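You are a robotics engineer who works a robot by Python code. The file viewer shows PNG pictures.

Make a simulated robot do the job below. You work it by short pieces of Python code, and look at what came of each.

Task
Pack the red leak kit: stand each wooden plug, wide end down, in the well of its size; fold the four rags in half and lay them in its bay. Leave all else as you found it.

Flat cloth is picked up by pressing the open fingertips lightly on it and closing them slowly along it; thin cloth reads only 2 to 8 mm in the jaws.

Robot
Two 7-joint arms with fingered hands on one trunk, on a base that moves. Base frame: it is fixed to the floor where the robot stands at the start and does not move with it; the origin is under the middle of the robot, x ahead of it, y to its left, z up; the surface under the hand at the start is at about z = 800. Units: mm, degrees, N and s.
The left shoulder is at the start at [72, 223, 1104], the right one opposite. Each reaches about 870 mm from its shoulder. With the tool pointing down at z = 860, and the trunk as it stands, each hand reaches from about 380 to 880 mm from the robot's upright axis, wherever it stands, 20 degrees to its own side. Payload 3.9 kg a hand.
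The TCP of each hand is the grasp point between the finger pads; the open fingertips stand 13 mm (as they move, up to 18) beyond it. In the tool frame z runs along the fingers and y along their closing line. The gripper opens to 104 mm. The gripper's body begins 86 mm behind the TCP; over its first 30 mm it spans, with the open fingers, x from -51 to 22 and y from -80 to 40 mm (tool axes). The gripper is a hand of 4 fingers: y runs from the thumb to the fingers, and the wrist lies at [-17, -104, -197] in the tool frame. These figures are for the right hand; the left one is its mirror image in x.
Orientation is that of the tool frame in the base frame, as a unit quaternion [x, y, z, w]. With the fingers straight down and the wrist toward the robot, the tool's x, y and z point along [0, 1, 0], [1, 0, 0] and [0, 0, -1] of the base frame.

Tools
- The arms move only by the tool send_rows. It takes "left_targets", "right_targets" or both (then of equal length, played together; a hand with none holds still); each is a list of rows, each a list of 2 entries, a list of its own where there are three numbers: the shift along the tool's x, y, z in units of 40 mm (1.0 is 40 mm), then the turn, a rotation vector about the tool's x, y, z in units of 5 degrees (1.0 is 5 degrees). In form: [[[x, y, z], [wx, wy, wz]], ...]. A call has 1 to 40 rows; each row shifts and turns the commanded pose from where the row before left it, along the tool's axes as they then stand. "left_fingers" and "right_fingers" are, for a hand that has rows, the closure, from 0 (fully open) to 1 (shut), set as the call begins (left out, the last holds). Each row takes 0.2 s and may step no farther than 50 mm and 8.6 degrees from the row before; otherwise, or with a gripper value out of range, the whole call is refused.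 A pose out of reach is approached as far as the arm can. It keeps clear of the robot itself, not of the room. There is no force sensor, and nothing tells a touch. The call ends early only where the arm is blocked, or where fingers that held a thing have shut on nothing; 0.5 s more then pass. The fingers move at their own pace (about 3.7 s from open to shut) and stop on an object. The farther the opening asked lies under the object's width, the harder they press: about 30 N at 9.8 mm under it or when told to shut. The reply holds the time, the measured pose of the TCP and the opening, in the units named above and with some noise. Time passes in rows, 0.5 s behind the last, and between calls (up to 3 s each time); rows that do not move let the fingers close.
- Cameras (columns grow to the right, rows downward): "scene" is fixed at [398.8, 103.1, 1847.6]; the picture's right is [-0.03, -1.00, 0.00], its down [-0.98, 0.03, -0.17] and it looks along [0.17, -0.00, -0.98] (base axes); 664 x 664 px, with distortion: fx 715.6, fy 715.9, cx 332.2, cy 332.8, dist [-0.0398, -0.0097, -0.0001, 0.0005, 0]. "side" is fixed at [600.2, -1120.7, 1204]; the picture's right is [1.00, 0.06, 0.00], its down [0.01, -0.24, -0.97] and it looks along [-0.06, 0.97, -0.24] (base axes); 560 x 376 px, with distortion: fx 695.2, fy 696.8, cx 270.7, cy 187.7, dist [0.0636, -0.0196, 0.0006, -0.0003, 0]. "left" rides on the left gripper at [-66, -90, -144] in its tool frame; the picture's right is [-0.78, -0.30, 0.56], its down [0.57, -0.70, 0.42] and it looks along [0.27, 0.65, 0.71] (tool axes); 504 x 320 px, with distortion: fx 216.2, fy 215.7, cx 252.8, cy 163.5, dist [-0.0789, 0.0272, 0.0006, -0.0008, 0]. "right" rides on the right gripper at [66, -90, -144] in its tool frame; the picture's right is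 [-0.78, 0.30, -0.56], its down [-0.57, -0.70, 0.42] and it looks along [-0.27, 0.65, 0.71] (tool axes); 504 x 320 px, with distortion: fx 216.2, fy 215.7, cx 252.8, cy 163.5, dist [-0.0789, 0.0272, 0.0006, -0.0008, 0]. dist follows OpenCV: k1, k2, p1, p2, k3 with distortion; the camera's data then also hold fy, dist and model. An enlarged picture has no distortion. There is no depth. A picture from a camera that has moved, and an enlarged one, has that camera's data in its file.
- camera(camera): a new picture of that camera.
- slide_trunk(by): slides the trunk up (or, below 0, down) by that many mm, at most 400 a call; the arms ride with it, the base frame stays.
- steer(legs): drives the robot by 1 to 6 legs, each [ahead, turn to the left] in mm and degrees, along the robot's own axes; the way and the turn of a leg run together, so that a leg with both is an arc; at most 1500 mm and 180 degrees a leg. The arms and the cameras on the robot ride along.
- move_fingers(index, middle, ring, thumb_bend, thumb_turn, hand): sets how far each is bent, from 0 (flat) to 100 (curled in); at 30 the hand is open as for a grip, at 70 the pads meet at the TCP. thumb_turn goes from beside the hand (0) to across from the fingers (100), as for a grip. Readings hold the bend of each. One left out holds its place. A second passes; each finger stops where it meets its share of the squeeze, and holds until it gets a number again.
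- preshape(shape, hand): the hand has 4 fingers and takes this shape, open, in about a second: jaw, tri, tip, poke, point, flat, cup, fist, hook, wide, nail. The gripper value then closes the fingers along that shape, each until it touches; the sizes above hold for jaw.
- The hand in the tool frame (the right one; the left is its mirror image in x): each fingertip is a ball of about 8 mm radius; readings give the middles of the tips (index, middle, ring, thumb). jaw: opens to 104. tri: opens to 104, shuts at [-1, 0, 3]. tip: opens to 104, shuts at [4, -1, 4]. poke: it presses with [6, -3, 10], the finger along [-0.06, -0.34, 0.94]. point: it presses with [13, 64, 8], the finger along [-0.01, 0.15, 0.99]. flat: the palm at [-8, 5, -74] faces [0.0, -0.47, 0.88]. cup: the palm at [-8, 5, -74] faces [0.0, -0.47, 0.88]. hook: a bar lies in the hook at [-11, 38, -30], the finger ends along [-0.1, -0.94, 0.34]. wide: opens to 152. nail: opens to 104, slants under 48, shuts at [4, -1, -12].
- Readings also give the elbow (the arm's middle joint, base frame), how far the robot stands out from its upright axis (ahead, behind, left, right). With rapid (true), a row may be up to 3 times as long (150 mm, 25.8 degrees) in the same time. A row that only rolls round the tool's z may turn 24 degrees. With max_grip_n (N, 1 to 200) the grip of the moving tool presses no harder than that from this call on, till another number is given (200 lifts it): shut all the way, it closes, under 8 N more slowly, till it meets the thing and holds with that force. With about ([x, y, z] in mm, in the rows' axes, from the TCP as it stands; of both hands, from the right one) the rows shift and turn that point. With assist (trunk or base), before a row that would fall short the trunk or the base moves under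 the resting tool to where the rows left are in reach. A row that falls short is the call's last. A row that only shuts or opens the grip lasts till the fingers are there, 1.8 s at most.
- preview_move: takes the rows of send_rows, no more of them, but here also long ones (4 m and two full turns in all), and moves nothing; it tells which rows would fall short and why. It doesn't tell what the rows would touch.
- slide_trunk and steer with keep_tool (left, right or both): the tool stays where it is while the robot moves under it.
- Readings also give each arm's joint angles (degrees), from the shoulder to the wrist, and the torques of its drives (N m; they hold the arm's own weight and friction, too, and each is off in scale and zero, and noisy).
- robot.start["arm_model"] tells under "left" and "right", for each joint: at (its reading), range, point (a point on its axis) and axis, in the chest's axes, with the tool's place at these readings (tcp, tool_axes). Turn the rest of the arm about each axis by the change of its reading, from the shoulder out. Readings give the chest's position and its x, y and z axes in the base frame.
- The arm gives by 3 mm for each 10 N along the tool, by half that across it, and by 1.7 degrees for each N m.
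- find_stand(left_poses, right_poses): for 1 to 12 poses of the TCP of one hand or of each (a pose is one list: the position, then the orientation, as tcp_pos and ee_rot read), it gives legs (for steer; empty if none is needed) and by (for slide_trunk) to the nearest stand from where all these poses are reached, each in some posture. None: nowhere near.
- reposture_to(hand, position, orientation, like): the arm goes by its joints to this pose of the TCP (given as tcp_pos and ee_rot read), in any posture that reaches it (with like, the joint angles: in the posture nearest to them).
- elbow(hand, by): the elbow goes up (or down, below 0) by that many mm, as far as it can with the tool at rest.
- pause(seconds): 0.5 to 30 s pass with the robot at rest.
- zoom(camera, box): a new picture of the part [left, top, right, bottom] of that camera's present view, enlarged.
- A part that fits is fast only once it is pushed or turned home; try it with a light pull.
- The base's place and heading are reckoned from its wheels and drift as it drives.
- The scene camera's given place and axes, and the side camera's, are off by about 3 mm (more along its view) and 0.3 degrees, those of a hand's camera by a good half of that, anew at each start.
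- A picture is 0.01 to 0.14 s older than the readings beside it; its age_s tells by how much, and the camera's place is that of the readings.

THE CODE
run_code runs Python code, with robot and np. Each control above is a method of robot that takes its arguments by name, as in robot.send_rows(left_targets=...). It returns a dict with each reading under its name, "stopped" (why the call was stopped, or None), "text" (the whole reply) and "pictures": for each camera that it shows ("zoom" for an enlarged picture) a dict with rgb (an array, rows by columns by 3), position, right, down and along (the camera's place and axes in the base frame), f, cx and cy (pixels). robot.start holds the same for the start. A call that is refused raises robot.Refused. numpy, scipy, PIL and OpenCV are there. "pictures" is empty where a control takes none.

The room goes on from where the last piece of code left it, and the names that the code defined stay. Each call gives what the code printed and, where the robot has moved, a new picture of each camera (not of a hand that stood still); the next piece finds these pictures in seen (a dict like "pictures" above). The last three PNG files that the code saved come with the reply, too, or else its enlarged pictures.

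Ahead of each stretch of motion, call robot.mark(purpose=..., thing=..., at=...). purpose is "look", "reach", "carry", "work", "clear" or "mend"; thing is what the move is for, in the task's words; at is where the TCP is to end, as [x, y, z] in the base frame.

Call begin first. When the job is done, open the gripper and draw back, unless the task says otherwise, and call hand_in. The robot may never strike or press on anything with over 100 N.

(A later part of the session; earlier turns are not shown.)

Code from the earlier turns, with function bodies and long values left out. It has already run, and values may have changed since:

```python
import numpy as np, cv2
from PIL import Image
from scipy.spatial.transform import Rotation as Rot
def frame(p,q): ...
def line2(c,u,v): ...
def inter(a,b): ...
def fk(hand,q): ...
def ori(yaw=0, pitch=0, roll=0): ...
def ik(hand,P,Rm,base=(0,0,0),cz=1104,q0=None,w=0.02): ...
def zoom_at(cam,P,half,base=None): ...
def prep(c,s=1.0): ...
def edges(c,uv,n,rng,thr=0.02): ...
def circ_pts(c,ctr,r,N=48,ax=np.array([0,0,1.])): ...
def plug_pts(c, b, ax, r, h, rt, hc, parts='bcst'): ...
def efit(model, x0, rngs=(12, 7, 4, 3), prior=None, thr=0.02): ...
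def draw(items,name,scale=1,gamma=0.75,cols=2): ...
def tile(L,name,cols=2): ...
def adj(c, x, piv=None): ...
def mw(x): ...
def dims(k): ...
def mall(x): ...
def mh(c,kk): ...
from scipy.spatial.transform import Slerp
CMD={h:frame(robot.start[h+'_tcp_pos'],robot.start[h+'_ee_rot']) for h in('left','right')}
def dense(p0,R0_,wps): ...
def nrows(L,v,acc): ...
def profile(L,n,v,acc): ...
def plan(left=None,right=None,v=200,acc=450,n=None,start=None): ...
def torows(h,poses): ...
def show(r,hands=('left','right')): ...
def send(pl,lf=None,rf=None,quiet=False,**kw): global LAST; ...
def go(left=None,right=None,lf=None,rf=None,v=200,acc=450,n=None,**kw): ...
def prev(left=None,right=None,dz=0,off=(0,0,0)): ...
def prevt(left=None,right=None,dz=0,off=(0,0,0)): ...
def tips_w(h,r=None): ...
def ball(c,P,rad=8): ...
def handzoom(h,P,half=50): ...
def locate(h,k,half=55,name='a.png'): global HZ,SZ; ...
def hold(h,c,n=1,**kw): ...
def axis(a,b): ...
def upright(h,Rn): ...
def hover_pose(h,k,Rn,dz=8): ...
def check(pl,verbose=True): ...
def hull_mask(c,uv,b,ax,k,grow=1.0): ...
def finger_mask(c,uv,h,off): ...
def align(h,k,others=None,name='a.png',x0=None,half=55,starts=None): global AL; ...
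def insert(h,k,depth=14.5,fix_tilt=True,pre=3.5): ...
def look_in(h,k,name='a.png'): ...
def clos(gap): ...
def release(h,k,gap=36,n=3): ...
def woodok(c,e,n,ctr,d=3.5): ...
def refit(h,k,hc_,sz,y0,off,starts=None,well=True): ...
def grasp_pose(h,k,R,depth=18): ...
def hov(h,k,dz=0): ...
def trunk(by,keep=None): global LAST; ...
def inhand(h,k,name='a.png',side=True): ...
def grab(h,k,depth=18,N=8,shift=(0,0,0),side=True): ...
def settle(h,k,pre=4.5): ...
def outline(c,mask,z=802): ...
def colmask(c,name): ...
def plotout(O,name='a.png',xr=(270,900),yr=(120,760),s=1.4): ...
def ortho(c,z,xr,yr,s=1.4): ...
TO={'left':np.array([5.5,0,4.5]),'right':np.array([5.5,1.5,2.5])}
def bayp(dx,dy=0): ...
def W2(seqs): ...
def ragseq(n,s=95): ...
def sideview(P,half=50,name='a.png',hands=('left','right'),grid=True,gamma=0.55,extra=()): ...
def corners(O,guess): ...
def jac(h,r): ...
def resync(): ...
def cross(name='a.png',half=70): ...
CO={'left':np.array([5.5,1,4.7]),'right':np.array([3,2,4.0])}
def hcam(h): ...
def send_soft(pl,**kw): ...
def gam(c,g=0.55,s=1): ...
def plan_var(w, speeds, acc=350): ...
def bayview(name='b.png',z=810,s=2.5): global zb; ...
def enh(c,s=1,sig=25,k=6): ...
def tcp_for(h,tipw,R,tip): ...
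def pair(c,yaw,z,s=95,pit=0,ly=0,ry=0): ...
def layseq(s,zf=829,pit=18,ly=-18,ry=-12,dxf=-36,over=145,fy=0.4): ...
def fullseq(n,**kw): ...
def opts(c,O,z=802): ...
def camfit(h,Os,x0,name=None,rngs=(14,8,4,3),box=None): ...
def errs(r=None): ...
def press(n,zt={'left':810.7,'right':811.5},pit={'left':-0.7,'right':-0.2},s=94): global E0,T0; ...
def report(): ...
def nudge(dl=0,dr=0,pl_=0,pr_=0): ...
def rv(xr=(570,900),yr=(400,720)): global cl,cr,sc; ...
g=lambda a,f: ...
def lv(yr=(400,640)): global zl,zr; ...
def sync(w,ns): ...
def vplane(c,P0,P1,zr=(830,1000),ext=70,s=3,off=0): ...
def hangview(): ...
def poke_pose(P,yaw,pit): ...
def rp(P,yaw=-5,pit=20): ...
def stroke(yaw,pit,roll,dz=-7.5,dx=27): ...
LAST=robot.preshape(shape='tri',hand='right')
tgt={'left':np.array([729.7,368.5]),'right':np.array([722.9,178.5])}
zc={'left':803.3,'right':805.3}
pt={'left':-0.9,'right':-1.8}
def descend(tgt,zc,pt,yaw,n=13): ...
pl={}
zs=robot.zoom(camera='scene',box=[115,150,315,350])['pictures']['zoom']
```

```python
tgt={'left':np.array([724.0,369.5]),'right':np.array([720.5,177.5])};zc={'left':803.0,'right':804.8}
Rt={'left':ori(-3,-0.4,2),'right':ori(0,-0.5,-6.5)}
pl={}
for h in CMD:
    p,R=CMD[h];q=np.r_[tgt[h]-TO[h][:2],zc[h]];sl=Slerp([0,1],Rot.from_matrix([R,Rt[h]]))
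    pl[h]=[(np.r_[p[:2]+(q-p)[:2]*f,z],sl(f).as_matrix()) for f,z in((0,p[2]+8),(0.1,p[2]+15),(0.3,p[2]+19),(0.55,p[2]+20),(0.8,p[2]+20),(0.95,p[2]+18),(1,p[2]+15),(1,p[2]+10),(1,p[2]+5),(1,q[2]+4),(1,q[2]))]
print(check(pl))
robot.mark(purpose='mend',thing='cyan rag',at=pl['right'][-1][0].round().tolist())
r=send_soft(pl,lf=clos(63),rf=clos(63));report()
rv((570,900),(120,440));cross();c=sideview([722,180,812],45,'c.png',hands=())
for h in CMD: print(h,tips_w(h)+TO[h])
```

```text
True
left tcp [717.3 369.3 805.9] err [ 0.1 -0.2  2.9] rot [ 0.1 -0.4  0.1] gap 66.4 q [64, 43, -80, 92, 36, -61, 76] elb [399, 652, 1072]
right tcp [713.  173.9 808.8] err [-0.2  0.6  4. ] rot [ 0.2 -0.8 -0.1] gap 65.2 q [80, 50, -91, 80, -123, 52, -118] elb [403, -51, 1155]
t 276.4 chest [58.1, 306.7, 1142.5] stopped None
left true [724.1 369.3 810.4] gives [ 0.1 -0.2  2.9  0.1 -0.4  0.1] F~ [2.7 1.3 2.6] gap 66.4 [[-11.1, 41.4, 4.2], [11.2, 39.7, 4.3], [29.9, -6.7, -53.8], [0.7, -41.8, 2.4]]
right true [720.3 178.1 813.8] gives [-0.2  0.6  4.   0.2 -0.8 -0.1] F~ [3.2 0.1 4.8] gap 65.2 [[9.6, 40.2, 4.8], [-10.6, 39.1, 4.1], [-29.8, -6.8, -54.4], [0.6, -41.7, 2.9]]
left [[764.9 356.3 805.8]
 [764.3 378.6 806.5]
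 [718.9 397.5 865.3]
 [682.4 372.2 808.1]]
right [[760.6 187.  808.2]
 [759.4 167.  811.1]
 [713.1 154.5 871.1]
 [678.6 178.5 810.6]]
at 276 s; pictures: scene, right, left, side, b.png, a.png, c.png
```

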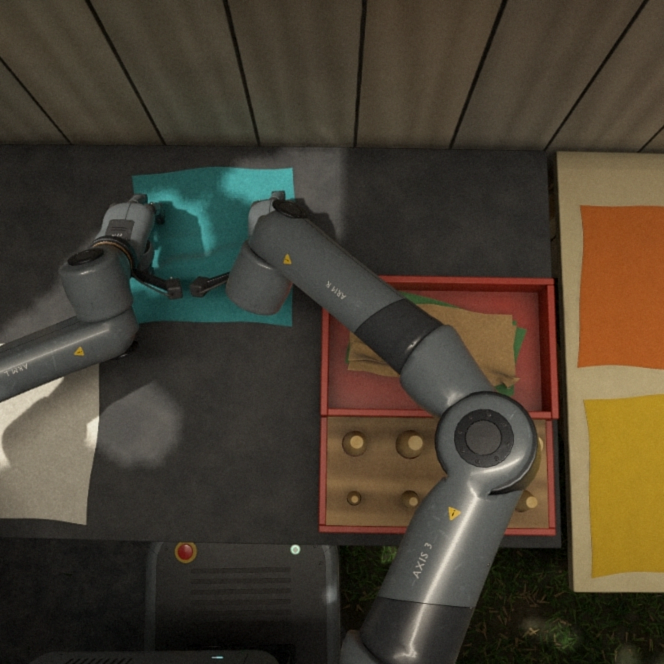

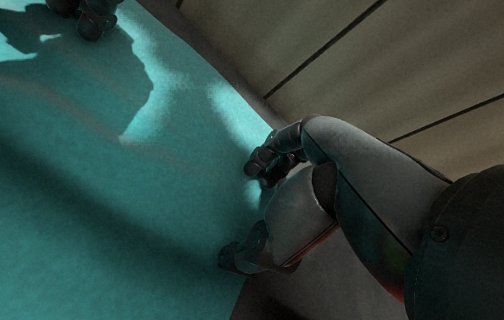

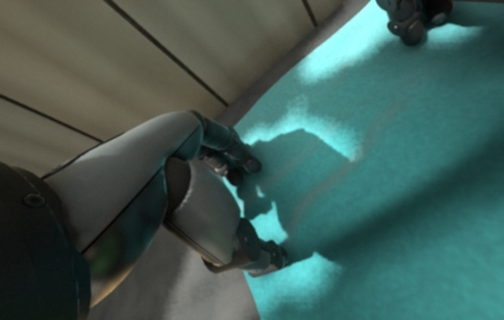

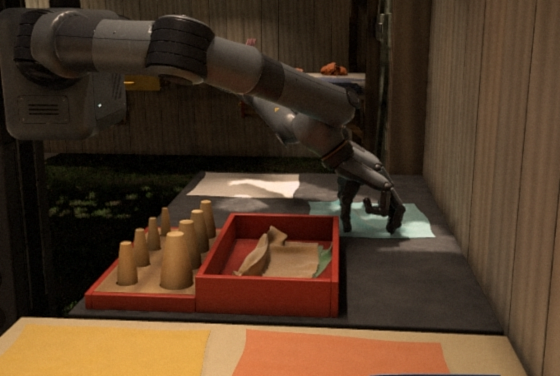

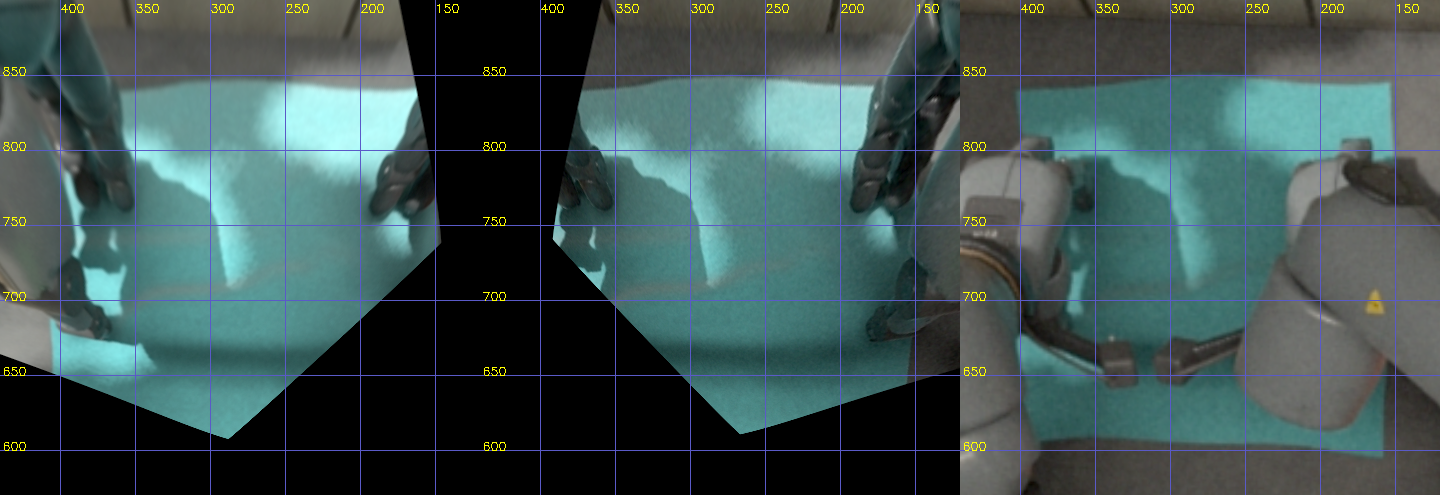

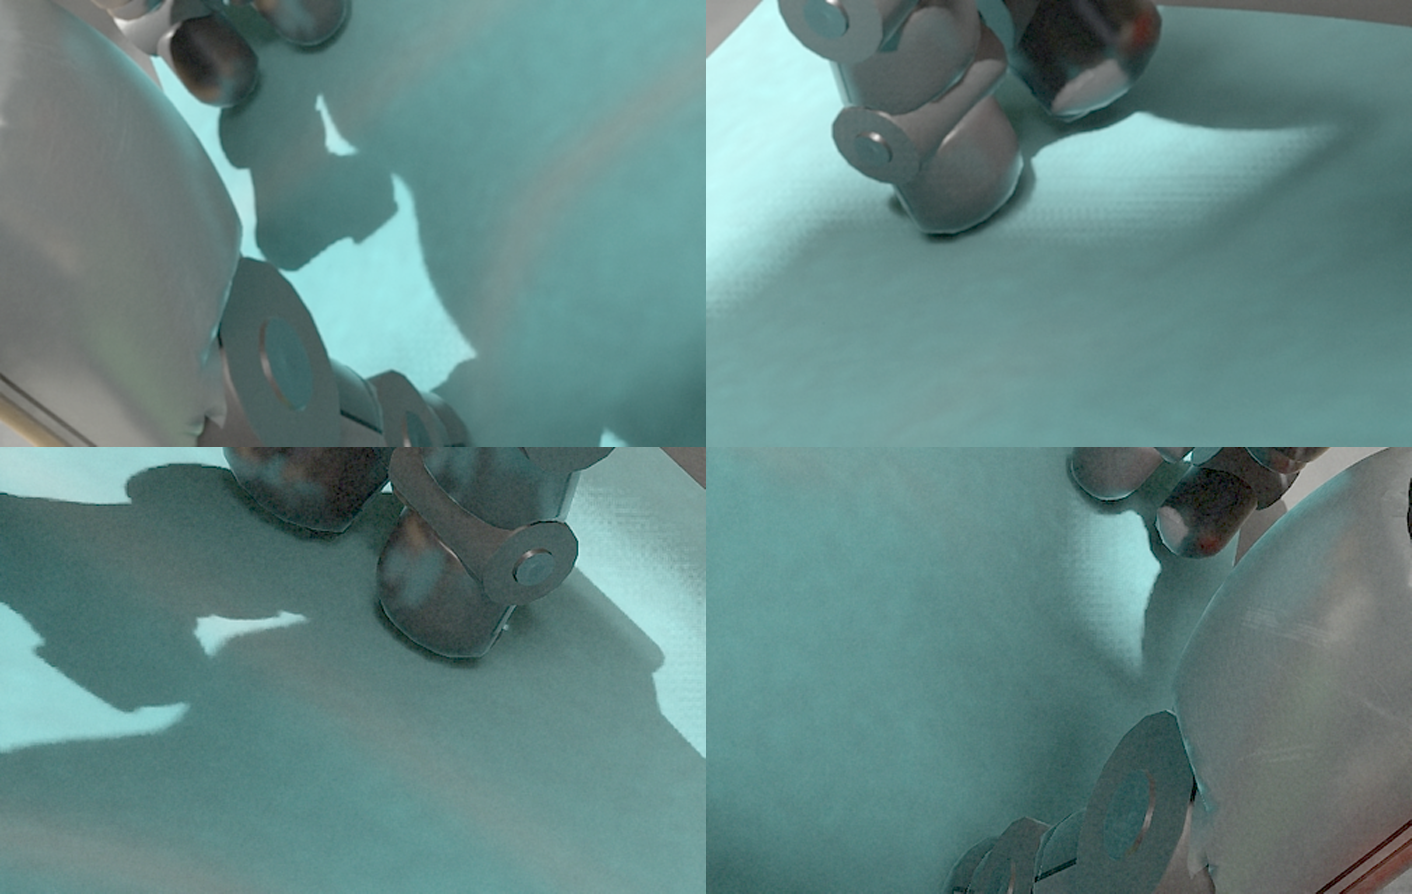

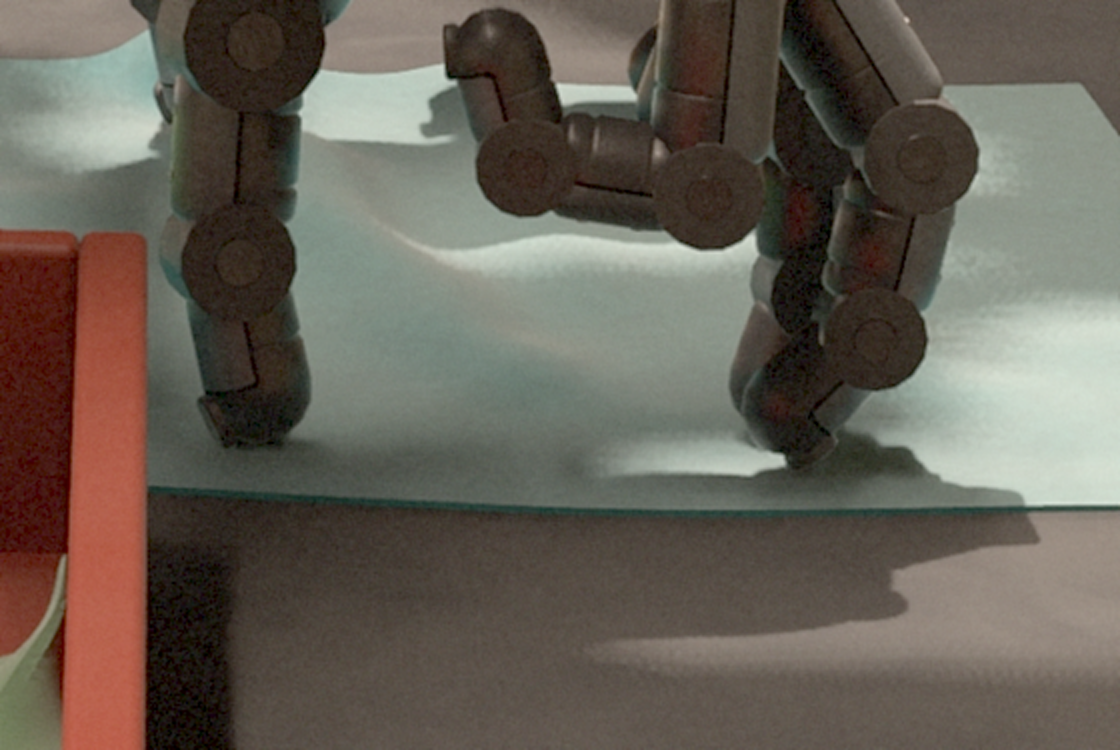

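```python
robot.mark(purpose='work',thing='cyan rag',at=CMD['right'][0].round().tolist())
pl={}
for h,dp,dz in(('left',0.7,-0.4),('right',0,0.3)):
    p,R=CMD[h];R2=R@Rot.from_rotvec(np.radians([-dp,0,0])).as_matrix()
    pl[h]=[(p+[0,0,dz],R2)]*4
r=send_soft(pl,lf=clos(38),rf=clos(38));report()
def cy():
    zs=robot.zoom(camera='scene',box=[115,150,315,350])['pictures']['zoom']
    Image.fromarray(ortho(zs,802,(580,880),(130,430),3)).save('b.png')
cy();cross();c=sideview([722,180,812],45,'c.png',hands=())
```

```text
left tcp [718.9 368.8 804.8] err [ 1.7 -0.7  2.2] rot [ 0.  -0.2  0.1] gap 25.2 q [64, 43, -80, 92, 35, -61, 76] elb [398, 652, 1071]
right tcp [715.6 174.6 808.6] err [2.4 1.3 3.5] rot [ 0.3 -0.9 -0.1] gap 34.2 q [80, 50, -91, 80, -123, 52, -118] elb [403, -51, 1155]
t 277.8 chest [60.1, 306.9, 1142.1] stopped None
left true [725.7 368.8 809.3] gives [ 1.7 -0.7  2.2  0.  -0.2  0.1] F~ [ 7.7 -2.1 -0.5] gap 25.2 [[-7.9, 15.6, 2.8], [11.4, 13.2, 0.7], [29.8, -6.6, -59.4], [-1.3, -9.9, -1.0]]
right true [722.9 178.8 813.6] gives [ 2.4  1.3  3.5  0.3 -0.9 -0.1] F~ [4.3 0.3 6.9] gap 34.2 [[9.8, 31.0, 4.5], [-10.9, 17.1, 1.5], [-29.4, -7.4, -57.4], [1.4, -10.5, -0.6]]
at 278 s; pictures: scene, right, left, side, b.png, a.png, c.png
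```

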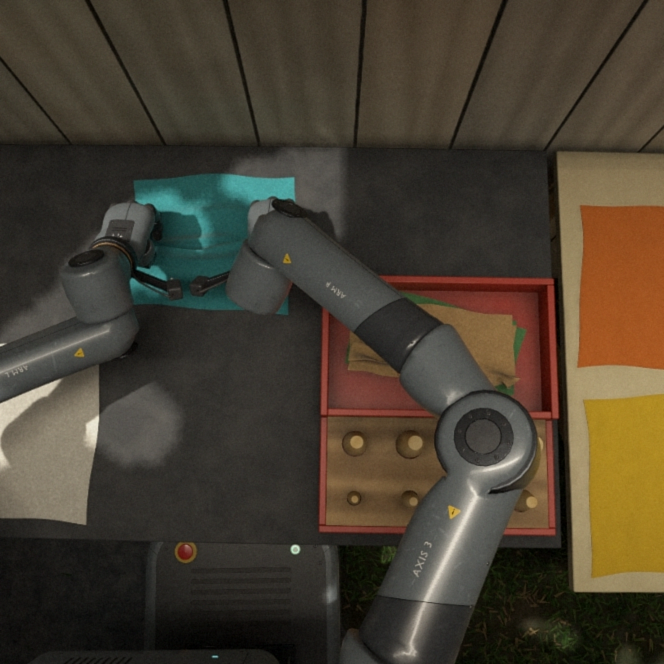

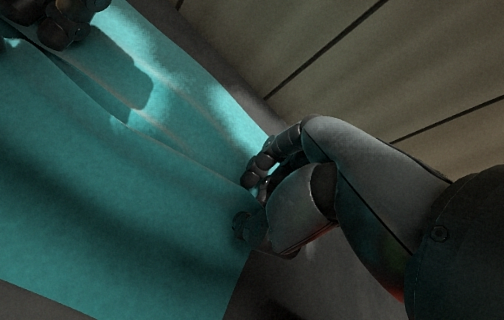

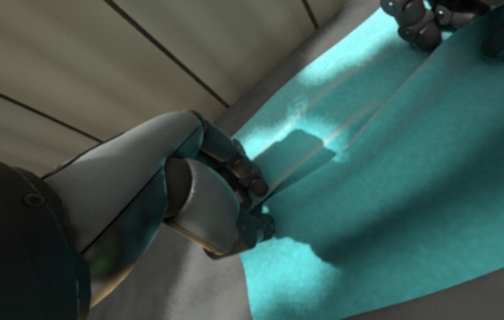

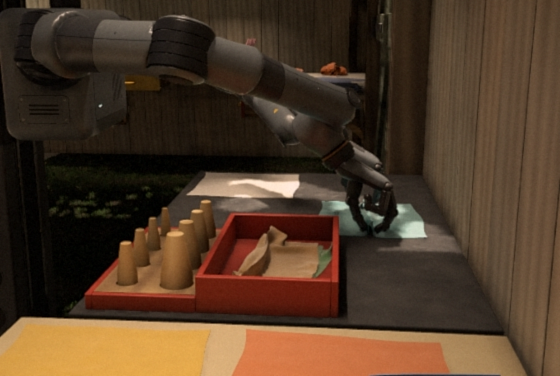

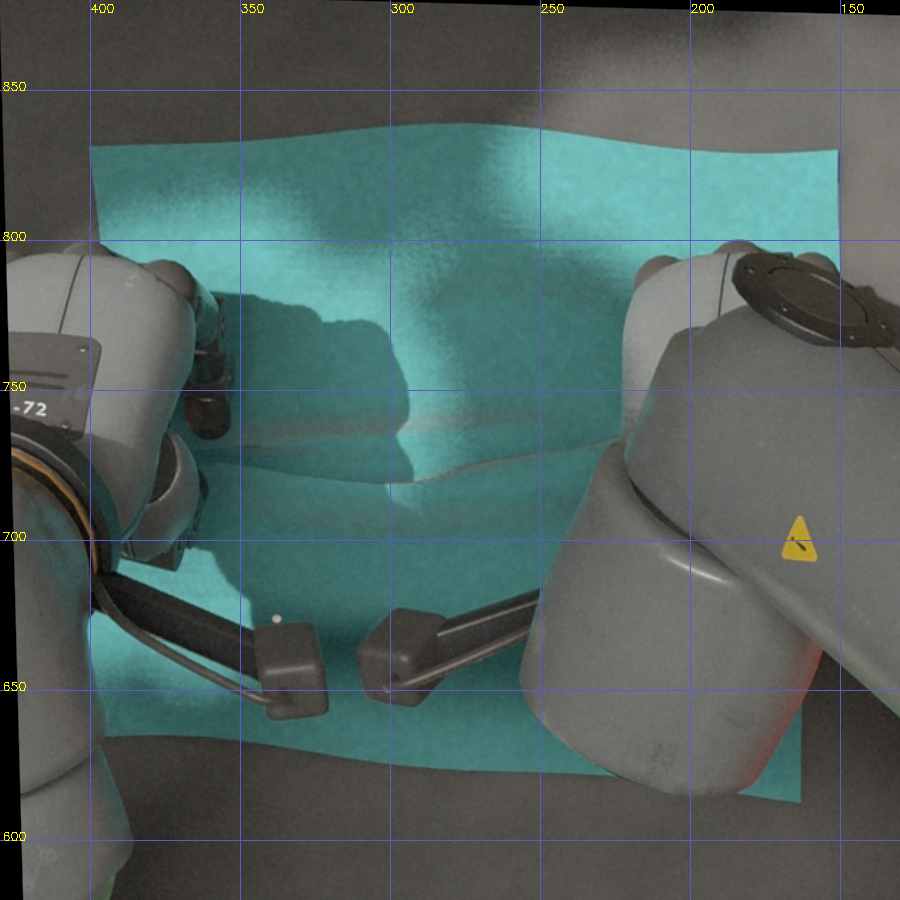

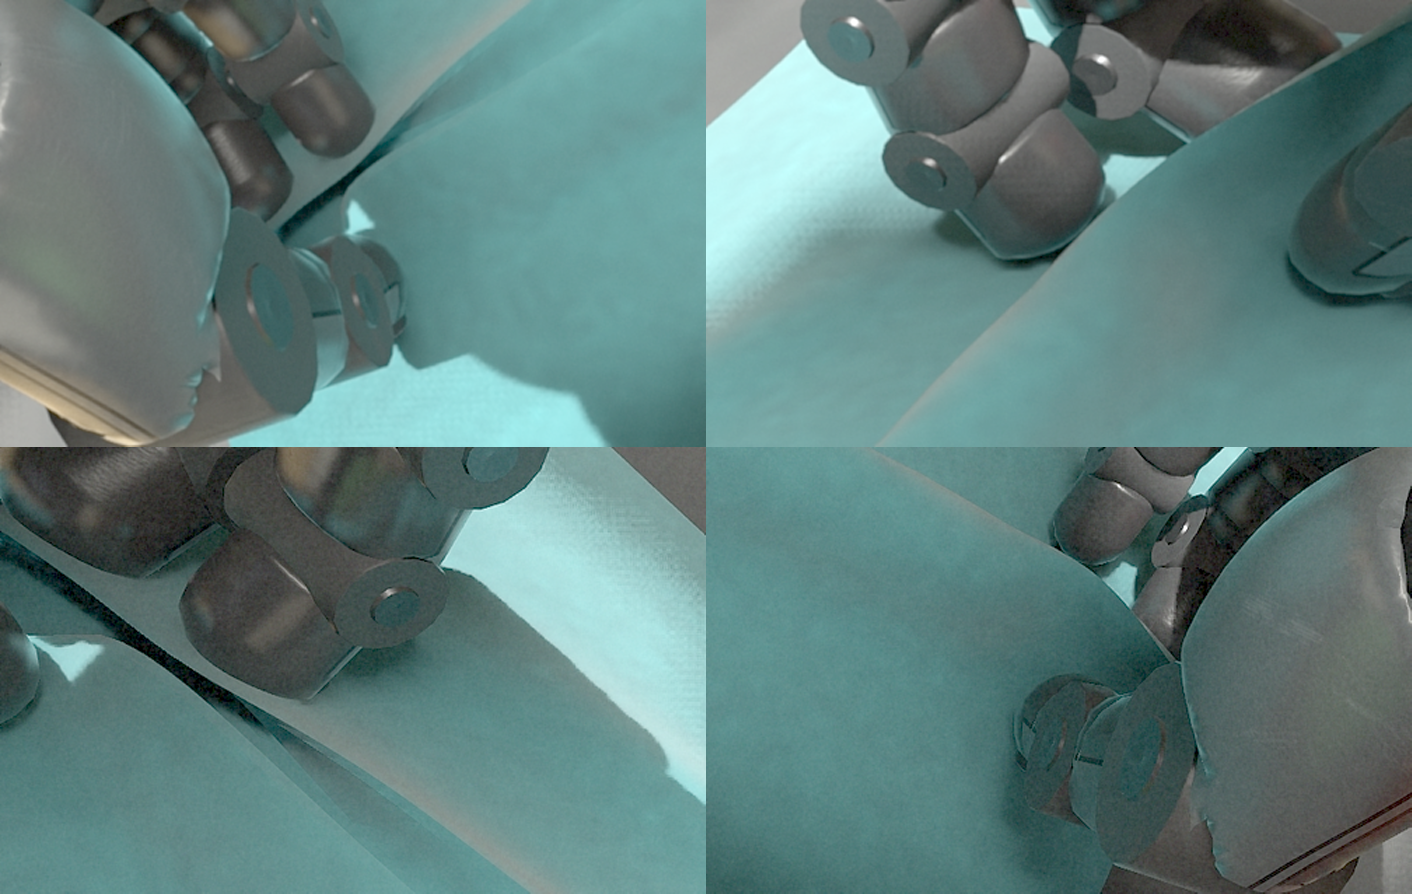

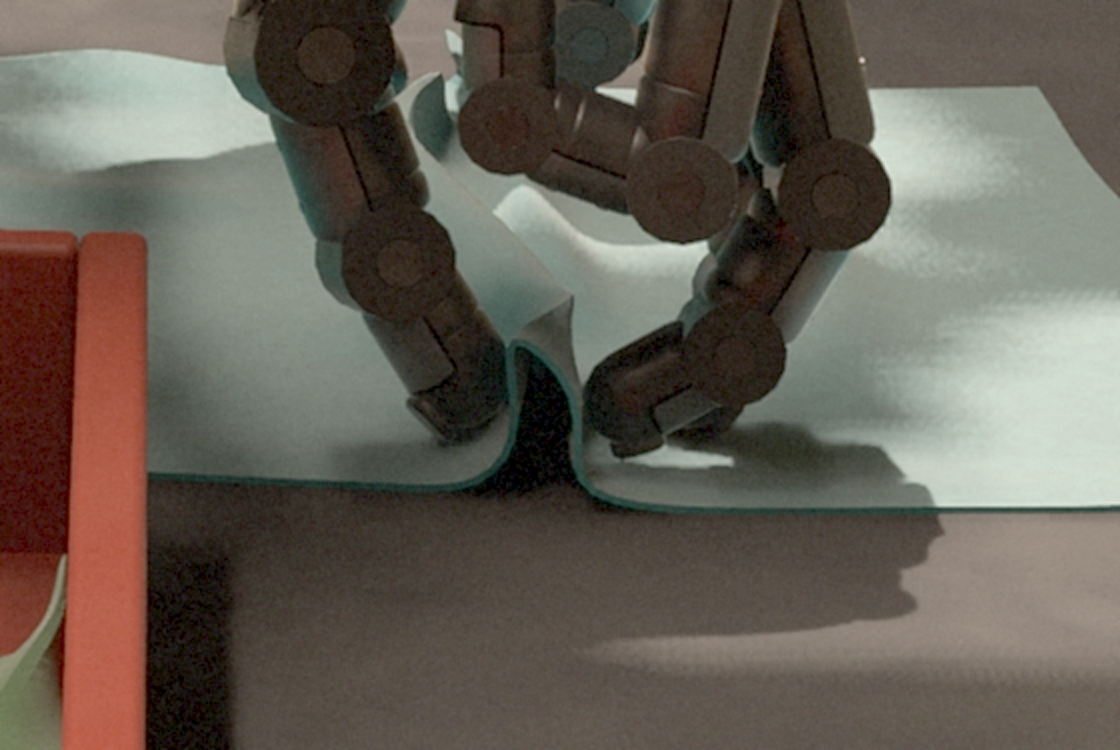

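```python
P=np.array(LAST['left_tcp_pos'])
a=zoom_at('right',P+[0,-15,-8],50);b=zoom_at('left',P+[0,-25,-10],55)
Image.fromarray(g(a,2.2)).save('a.png');Image.fromarray(g(b,2.2)).save('b.png')
c=sideview([725,370,812],25,'c.png',hands=())
```

```text
at 278 s; pictures: a.png, b.png, c.png
```

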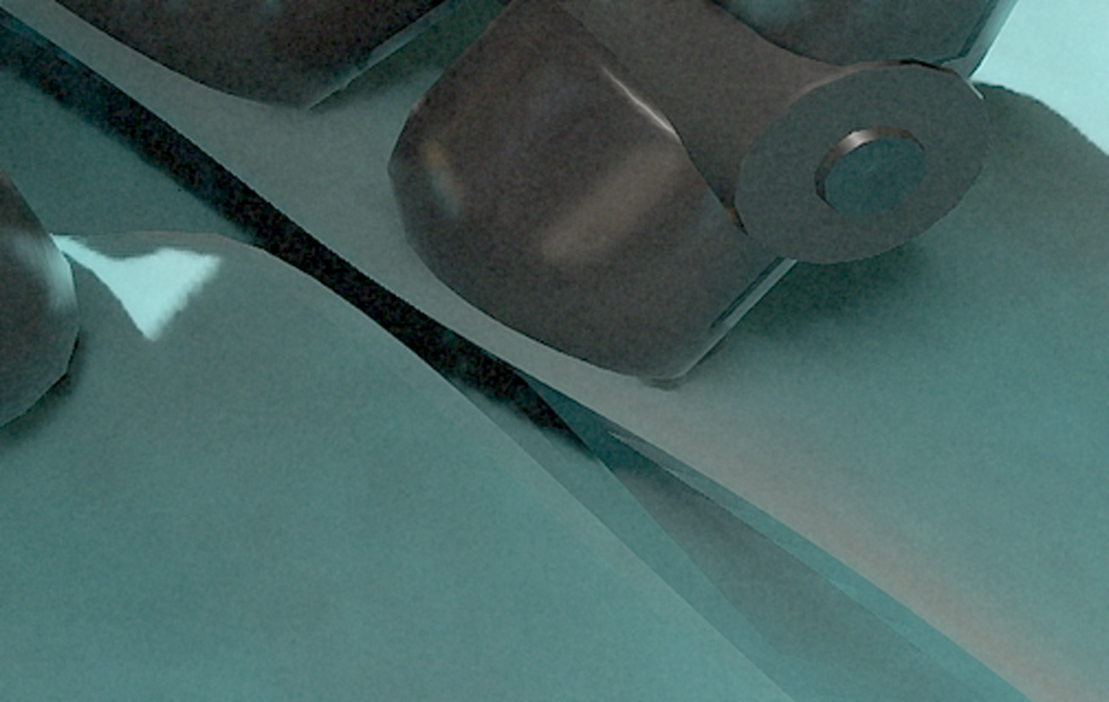

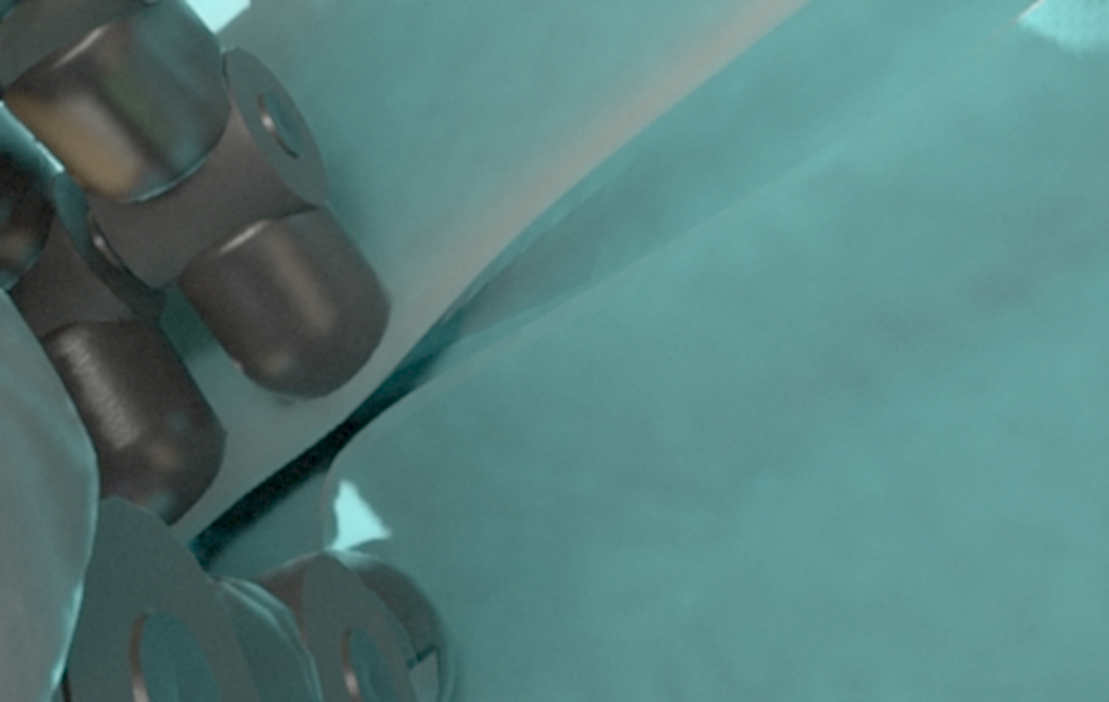

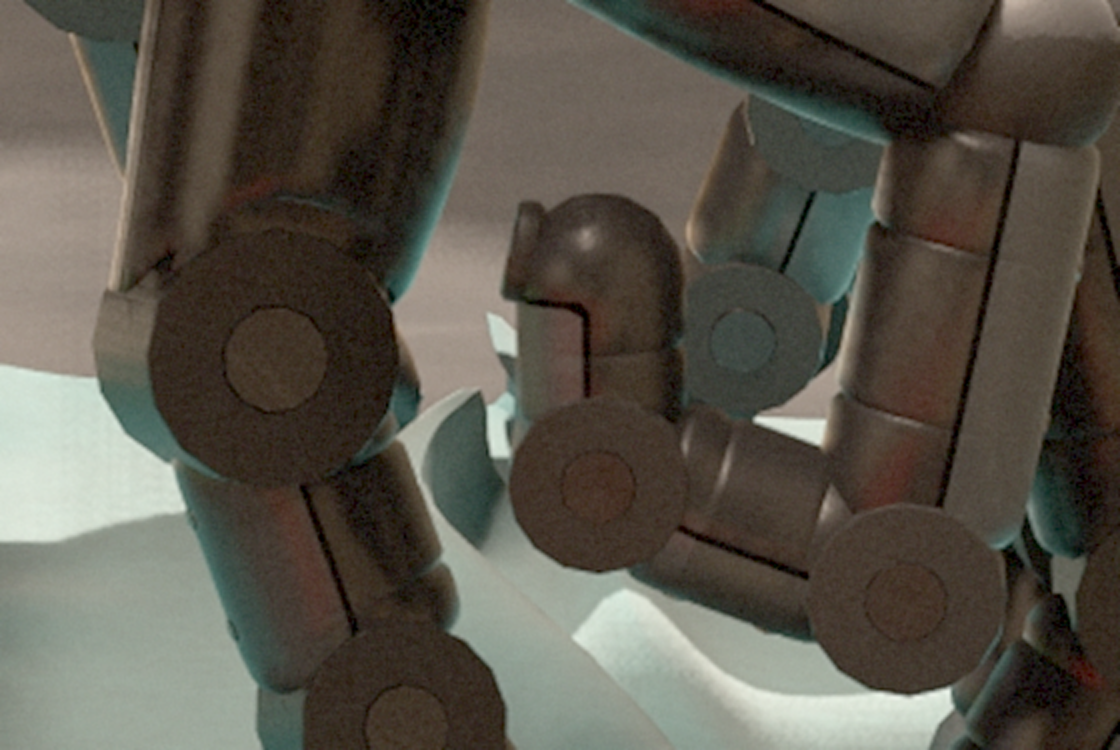

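```python
p,R=CMD['left'];q=np.r_[np.array([732.0,368.5])-TO['left'][:2],802.3];R2=ori(-3,-0.9,1);sl=Slerp([0,1],Rot.from_matrix([R,R2]))
pl={'left':[(np.r_[p[:2]+(q-p)[:2]*f,z],sl(f).as_matrix()) for f,z in((0,p[2]+9),(0.3,p[2]+15),(0.8,p[2]+16),(1,p[2]+12),(1,p[2]+6),(1,q[2]+2),(1,q[2]))]}
pl['right']=[CMD['right']]*7
robot.mark(purpose='mend',thing='cyan rag',at=q.round().tolist())
r=send_soft(pl,lf=clos(32),rf=1.0);report()
cy();cross();c=sideview([722,180,812],45,'c.png',hands=());print(tips_w('left')+TO['left'])
```

```text
left tcp [725.8 368.  806.1] err [ 0.6 -0.5  3.8] rot [-0.1 -0.7  0.1] gap 33.8 q [65, 42, -81, 90, 38, -59, 75] elb [401, 648, 1074]
right tcp [713.8 174.7 808.3] err [0.6 1.4 3.2] rot [ 0.3 -0.7 -0.2] gap 7.3 q [80, 50, -91, 80, -123, 52, -118] elb [403, -50, 1154]
t 280.2 chest [58.3, 307.1, 1142.2] stopped None
left true [732.6 368.  810.6] gives [ 0.6 -0.5  3.8 -0.1 -0.7  0.1] F~ [ 4.4 -1.2  1.6] gap 33.8 [[-9.2, 23.4, 4.5], [11.3, 24.3, 4.4], [29.7, -6.8, -53.4], [-0.4, -24.5, 1.6]]
right true [721.1 178.9 813.3] gives [ 0.6  1.4  3.2  0.3 -0.7 -0.2] F~ [5.1 1.1 3.9] gap 7.3 [[8.3, 12.8, 3.4], [-10.7, 7.0, 2.6], [-30.1, -4.1, -63.8], [2.3, -1.4, -1.0]]
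[[755.5 357.7 805.9]
 [757.4 378.1 806.3]
 [727.4 397.1 864.5]
 [708.1 368.9 809.1]]
at 280 s; pictures: scene, right, left, side, b.png, a.png, c.png
```

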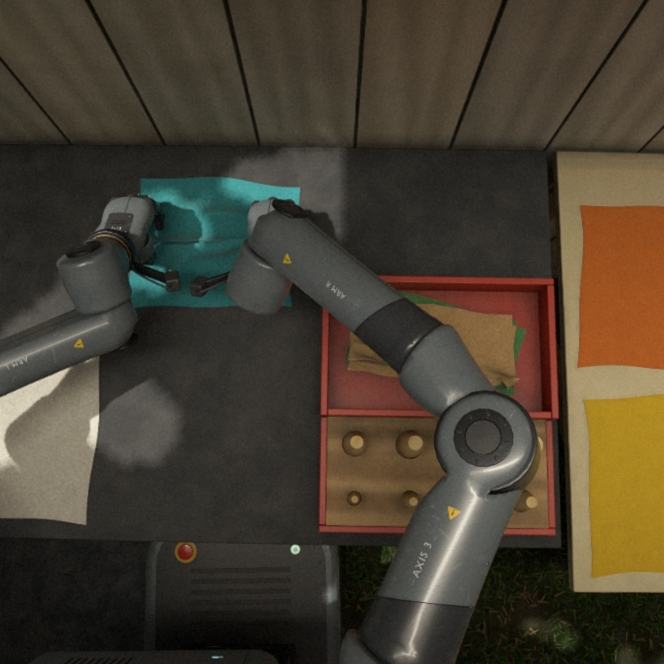

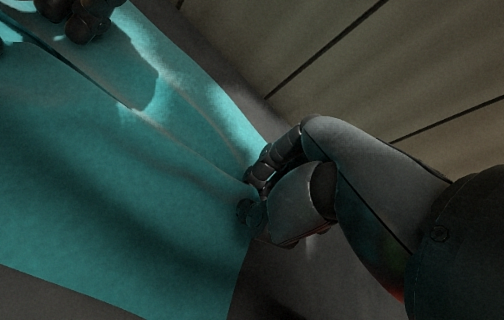

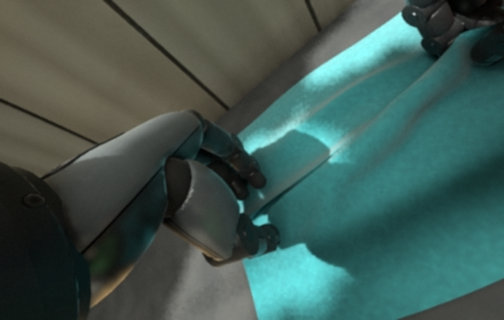

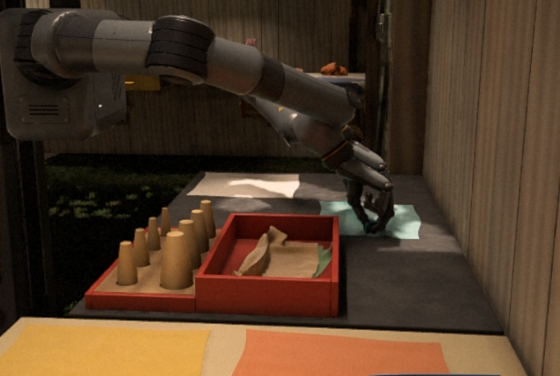

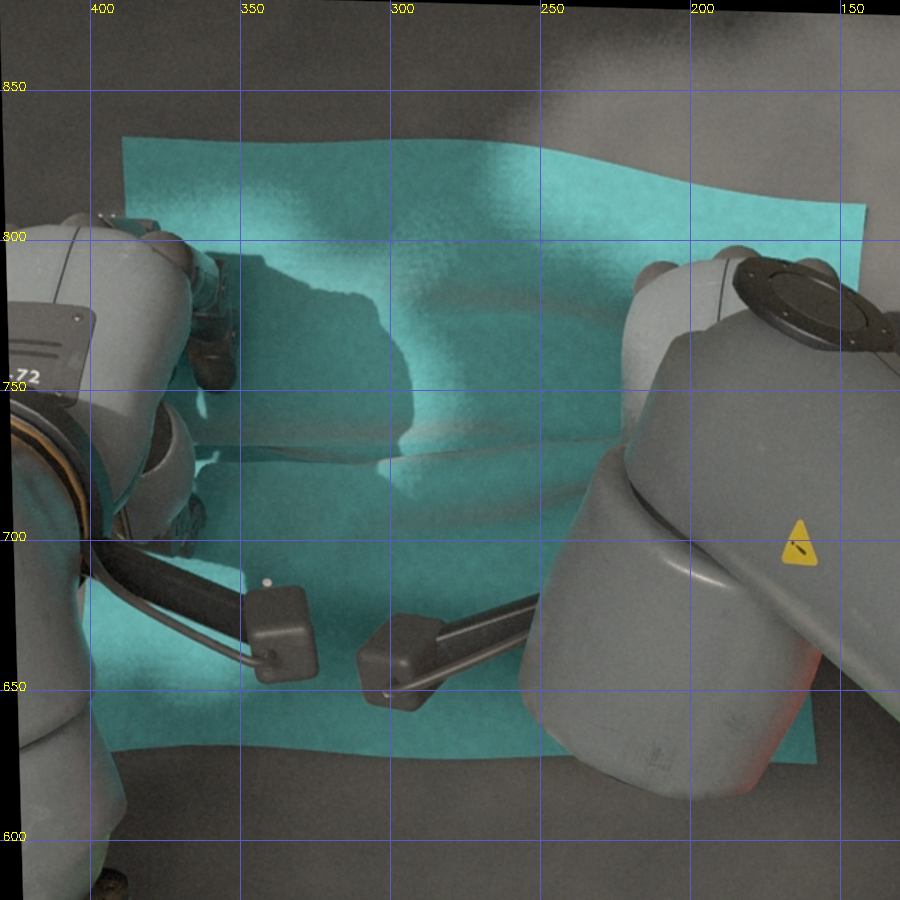

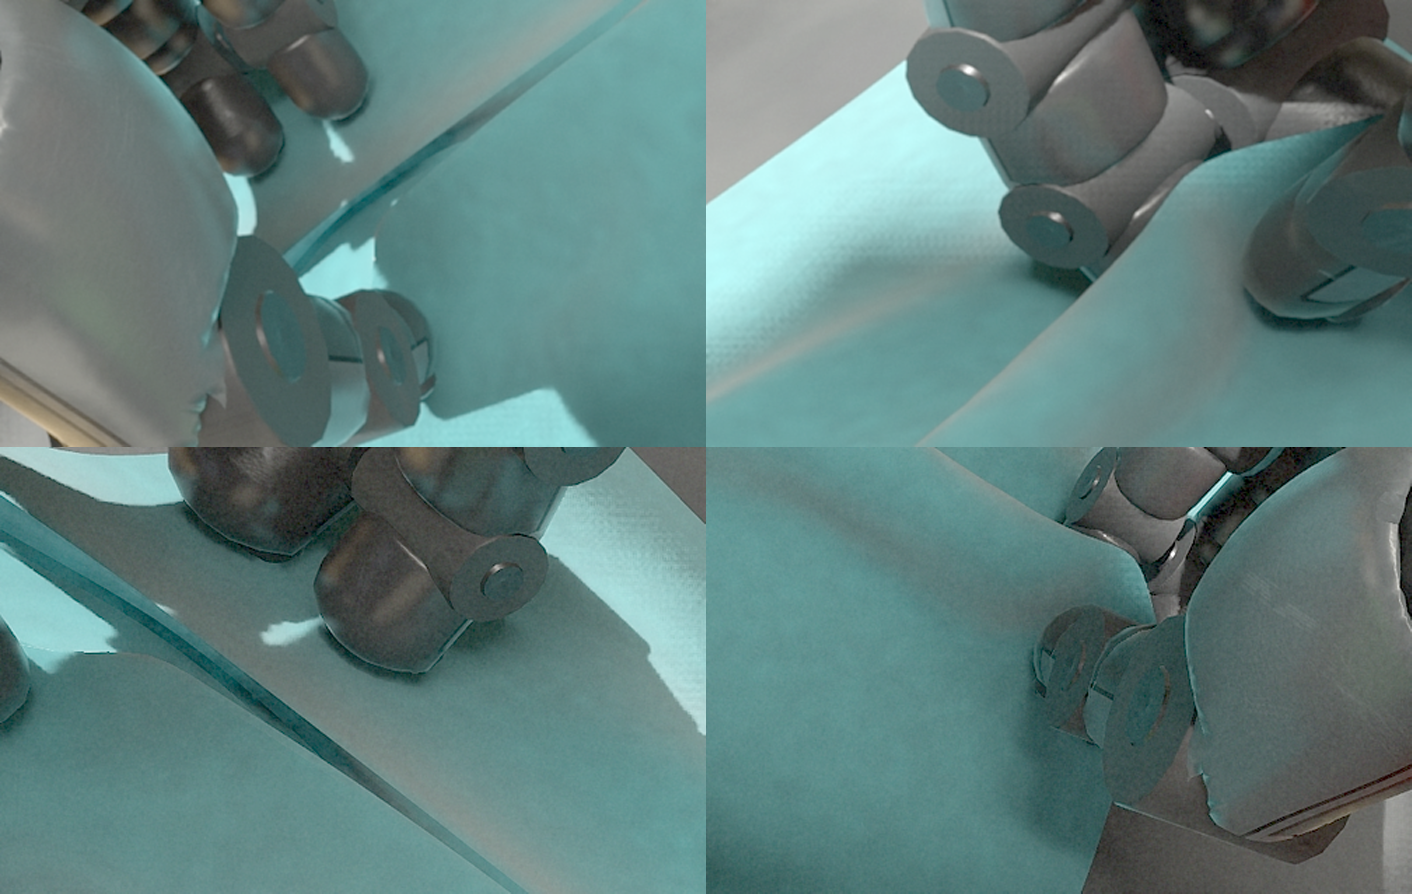

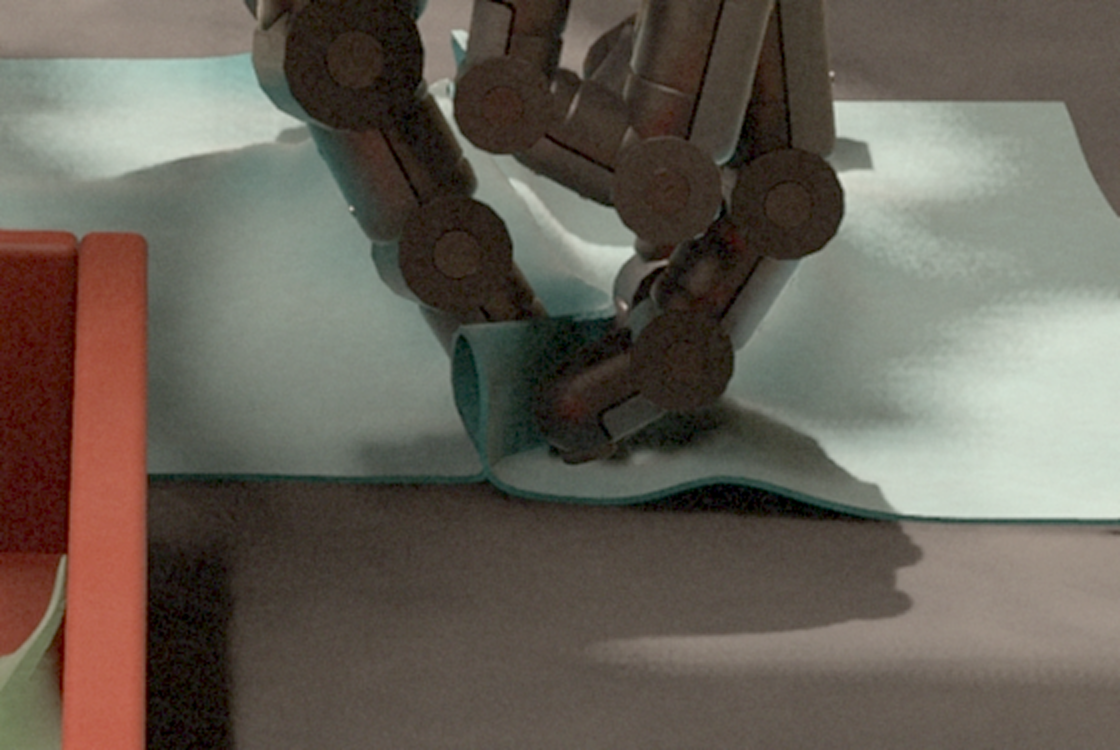

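```python
robot.mark(purpose='work',thing='cyan rag',at=CMD['left'][0].round().tolist())
p,R=CMD['left'];R2=R@Rot.from_rotvec(np.radians([-0.3,0,0])).as_matrix()
r=send_soft({'left':[(p+[0,0,-0.4],R2)]*7},lf=1.0);report()
cy();P=np.array(LAST['left_tcp_pos'])
a=zoom_at('right',P+[0,-15,-8],50);b=zoom_at('left',P+[0,-15,-10],55)
Image.fromarray(g(a,2.2)).save('a.png');Image.fromarray(g(b,2.2)).save('c.png');print(LAST['left_bend'])
```

```text
left tcp [724.2 366.7 807.3] err [-1.  -1.8  5.4] rot [-0.3  0.   0.1] gap 8.6 q [65, 42, -80, 90, 38, -59, 75] elb [401, 648, 1075]
t 282.1 chest [57.6, 306.9, 1142.0] stopped None
left true [731.  366.7 811.8] gives [-1.  -1.8  5.4 -0.3  0.   0.1] F~ [-5.1  0.1  7.2] gap 8.6 [[-9.2, 20.6, 4.9], [10.8, 13.0, 3.6], [29.7, -6.8, -53.4], [1.0, -13.5, 3.5]]
right true [720.5 178.6 813.2] gives [ 0.   1.1  3.1  0.3 -0.7 -0.2] F~ [3.8 0.5 4.2] gap 5.9 [[8.3, 12.8, 3.4], [-10.4, 6.9, 4.0], [-30.1, -4.1, -63.8], [1.7, -1.3, 0.0]]
[60.0, 66.0, 95.0, 69.0, 100.0]
at 282 s; pictures: scene, left, side, b.png, a.png, c.png
```

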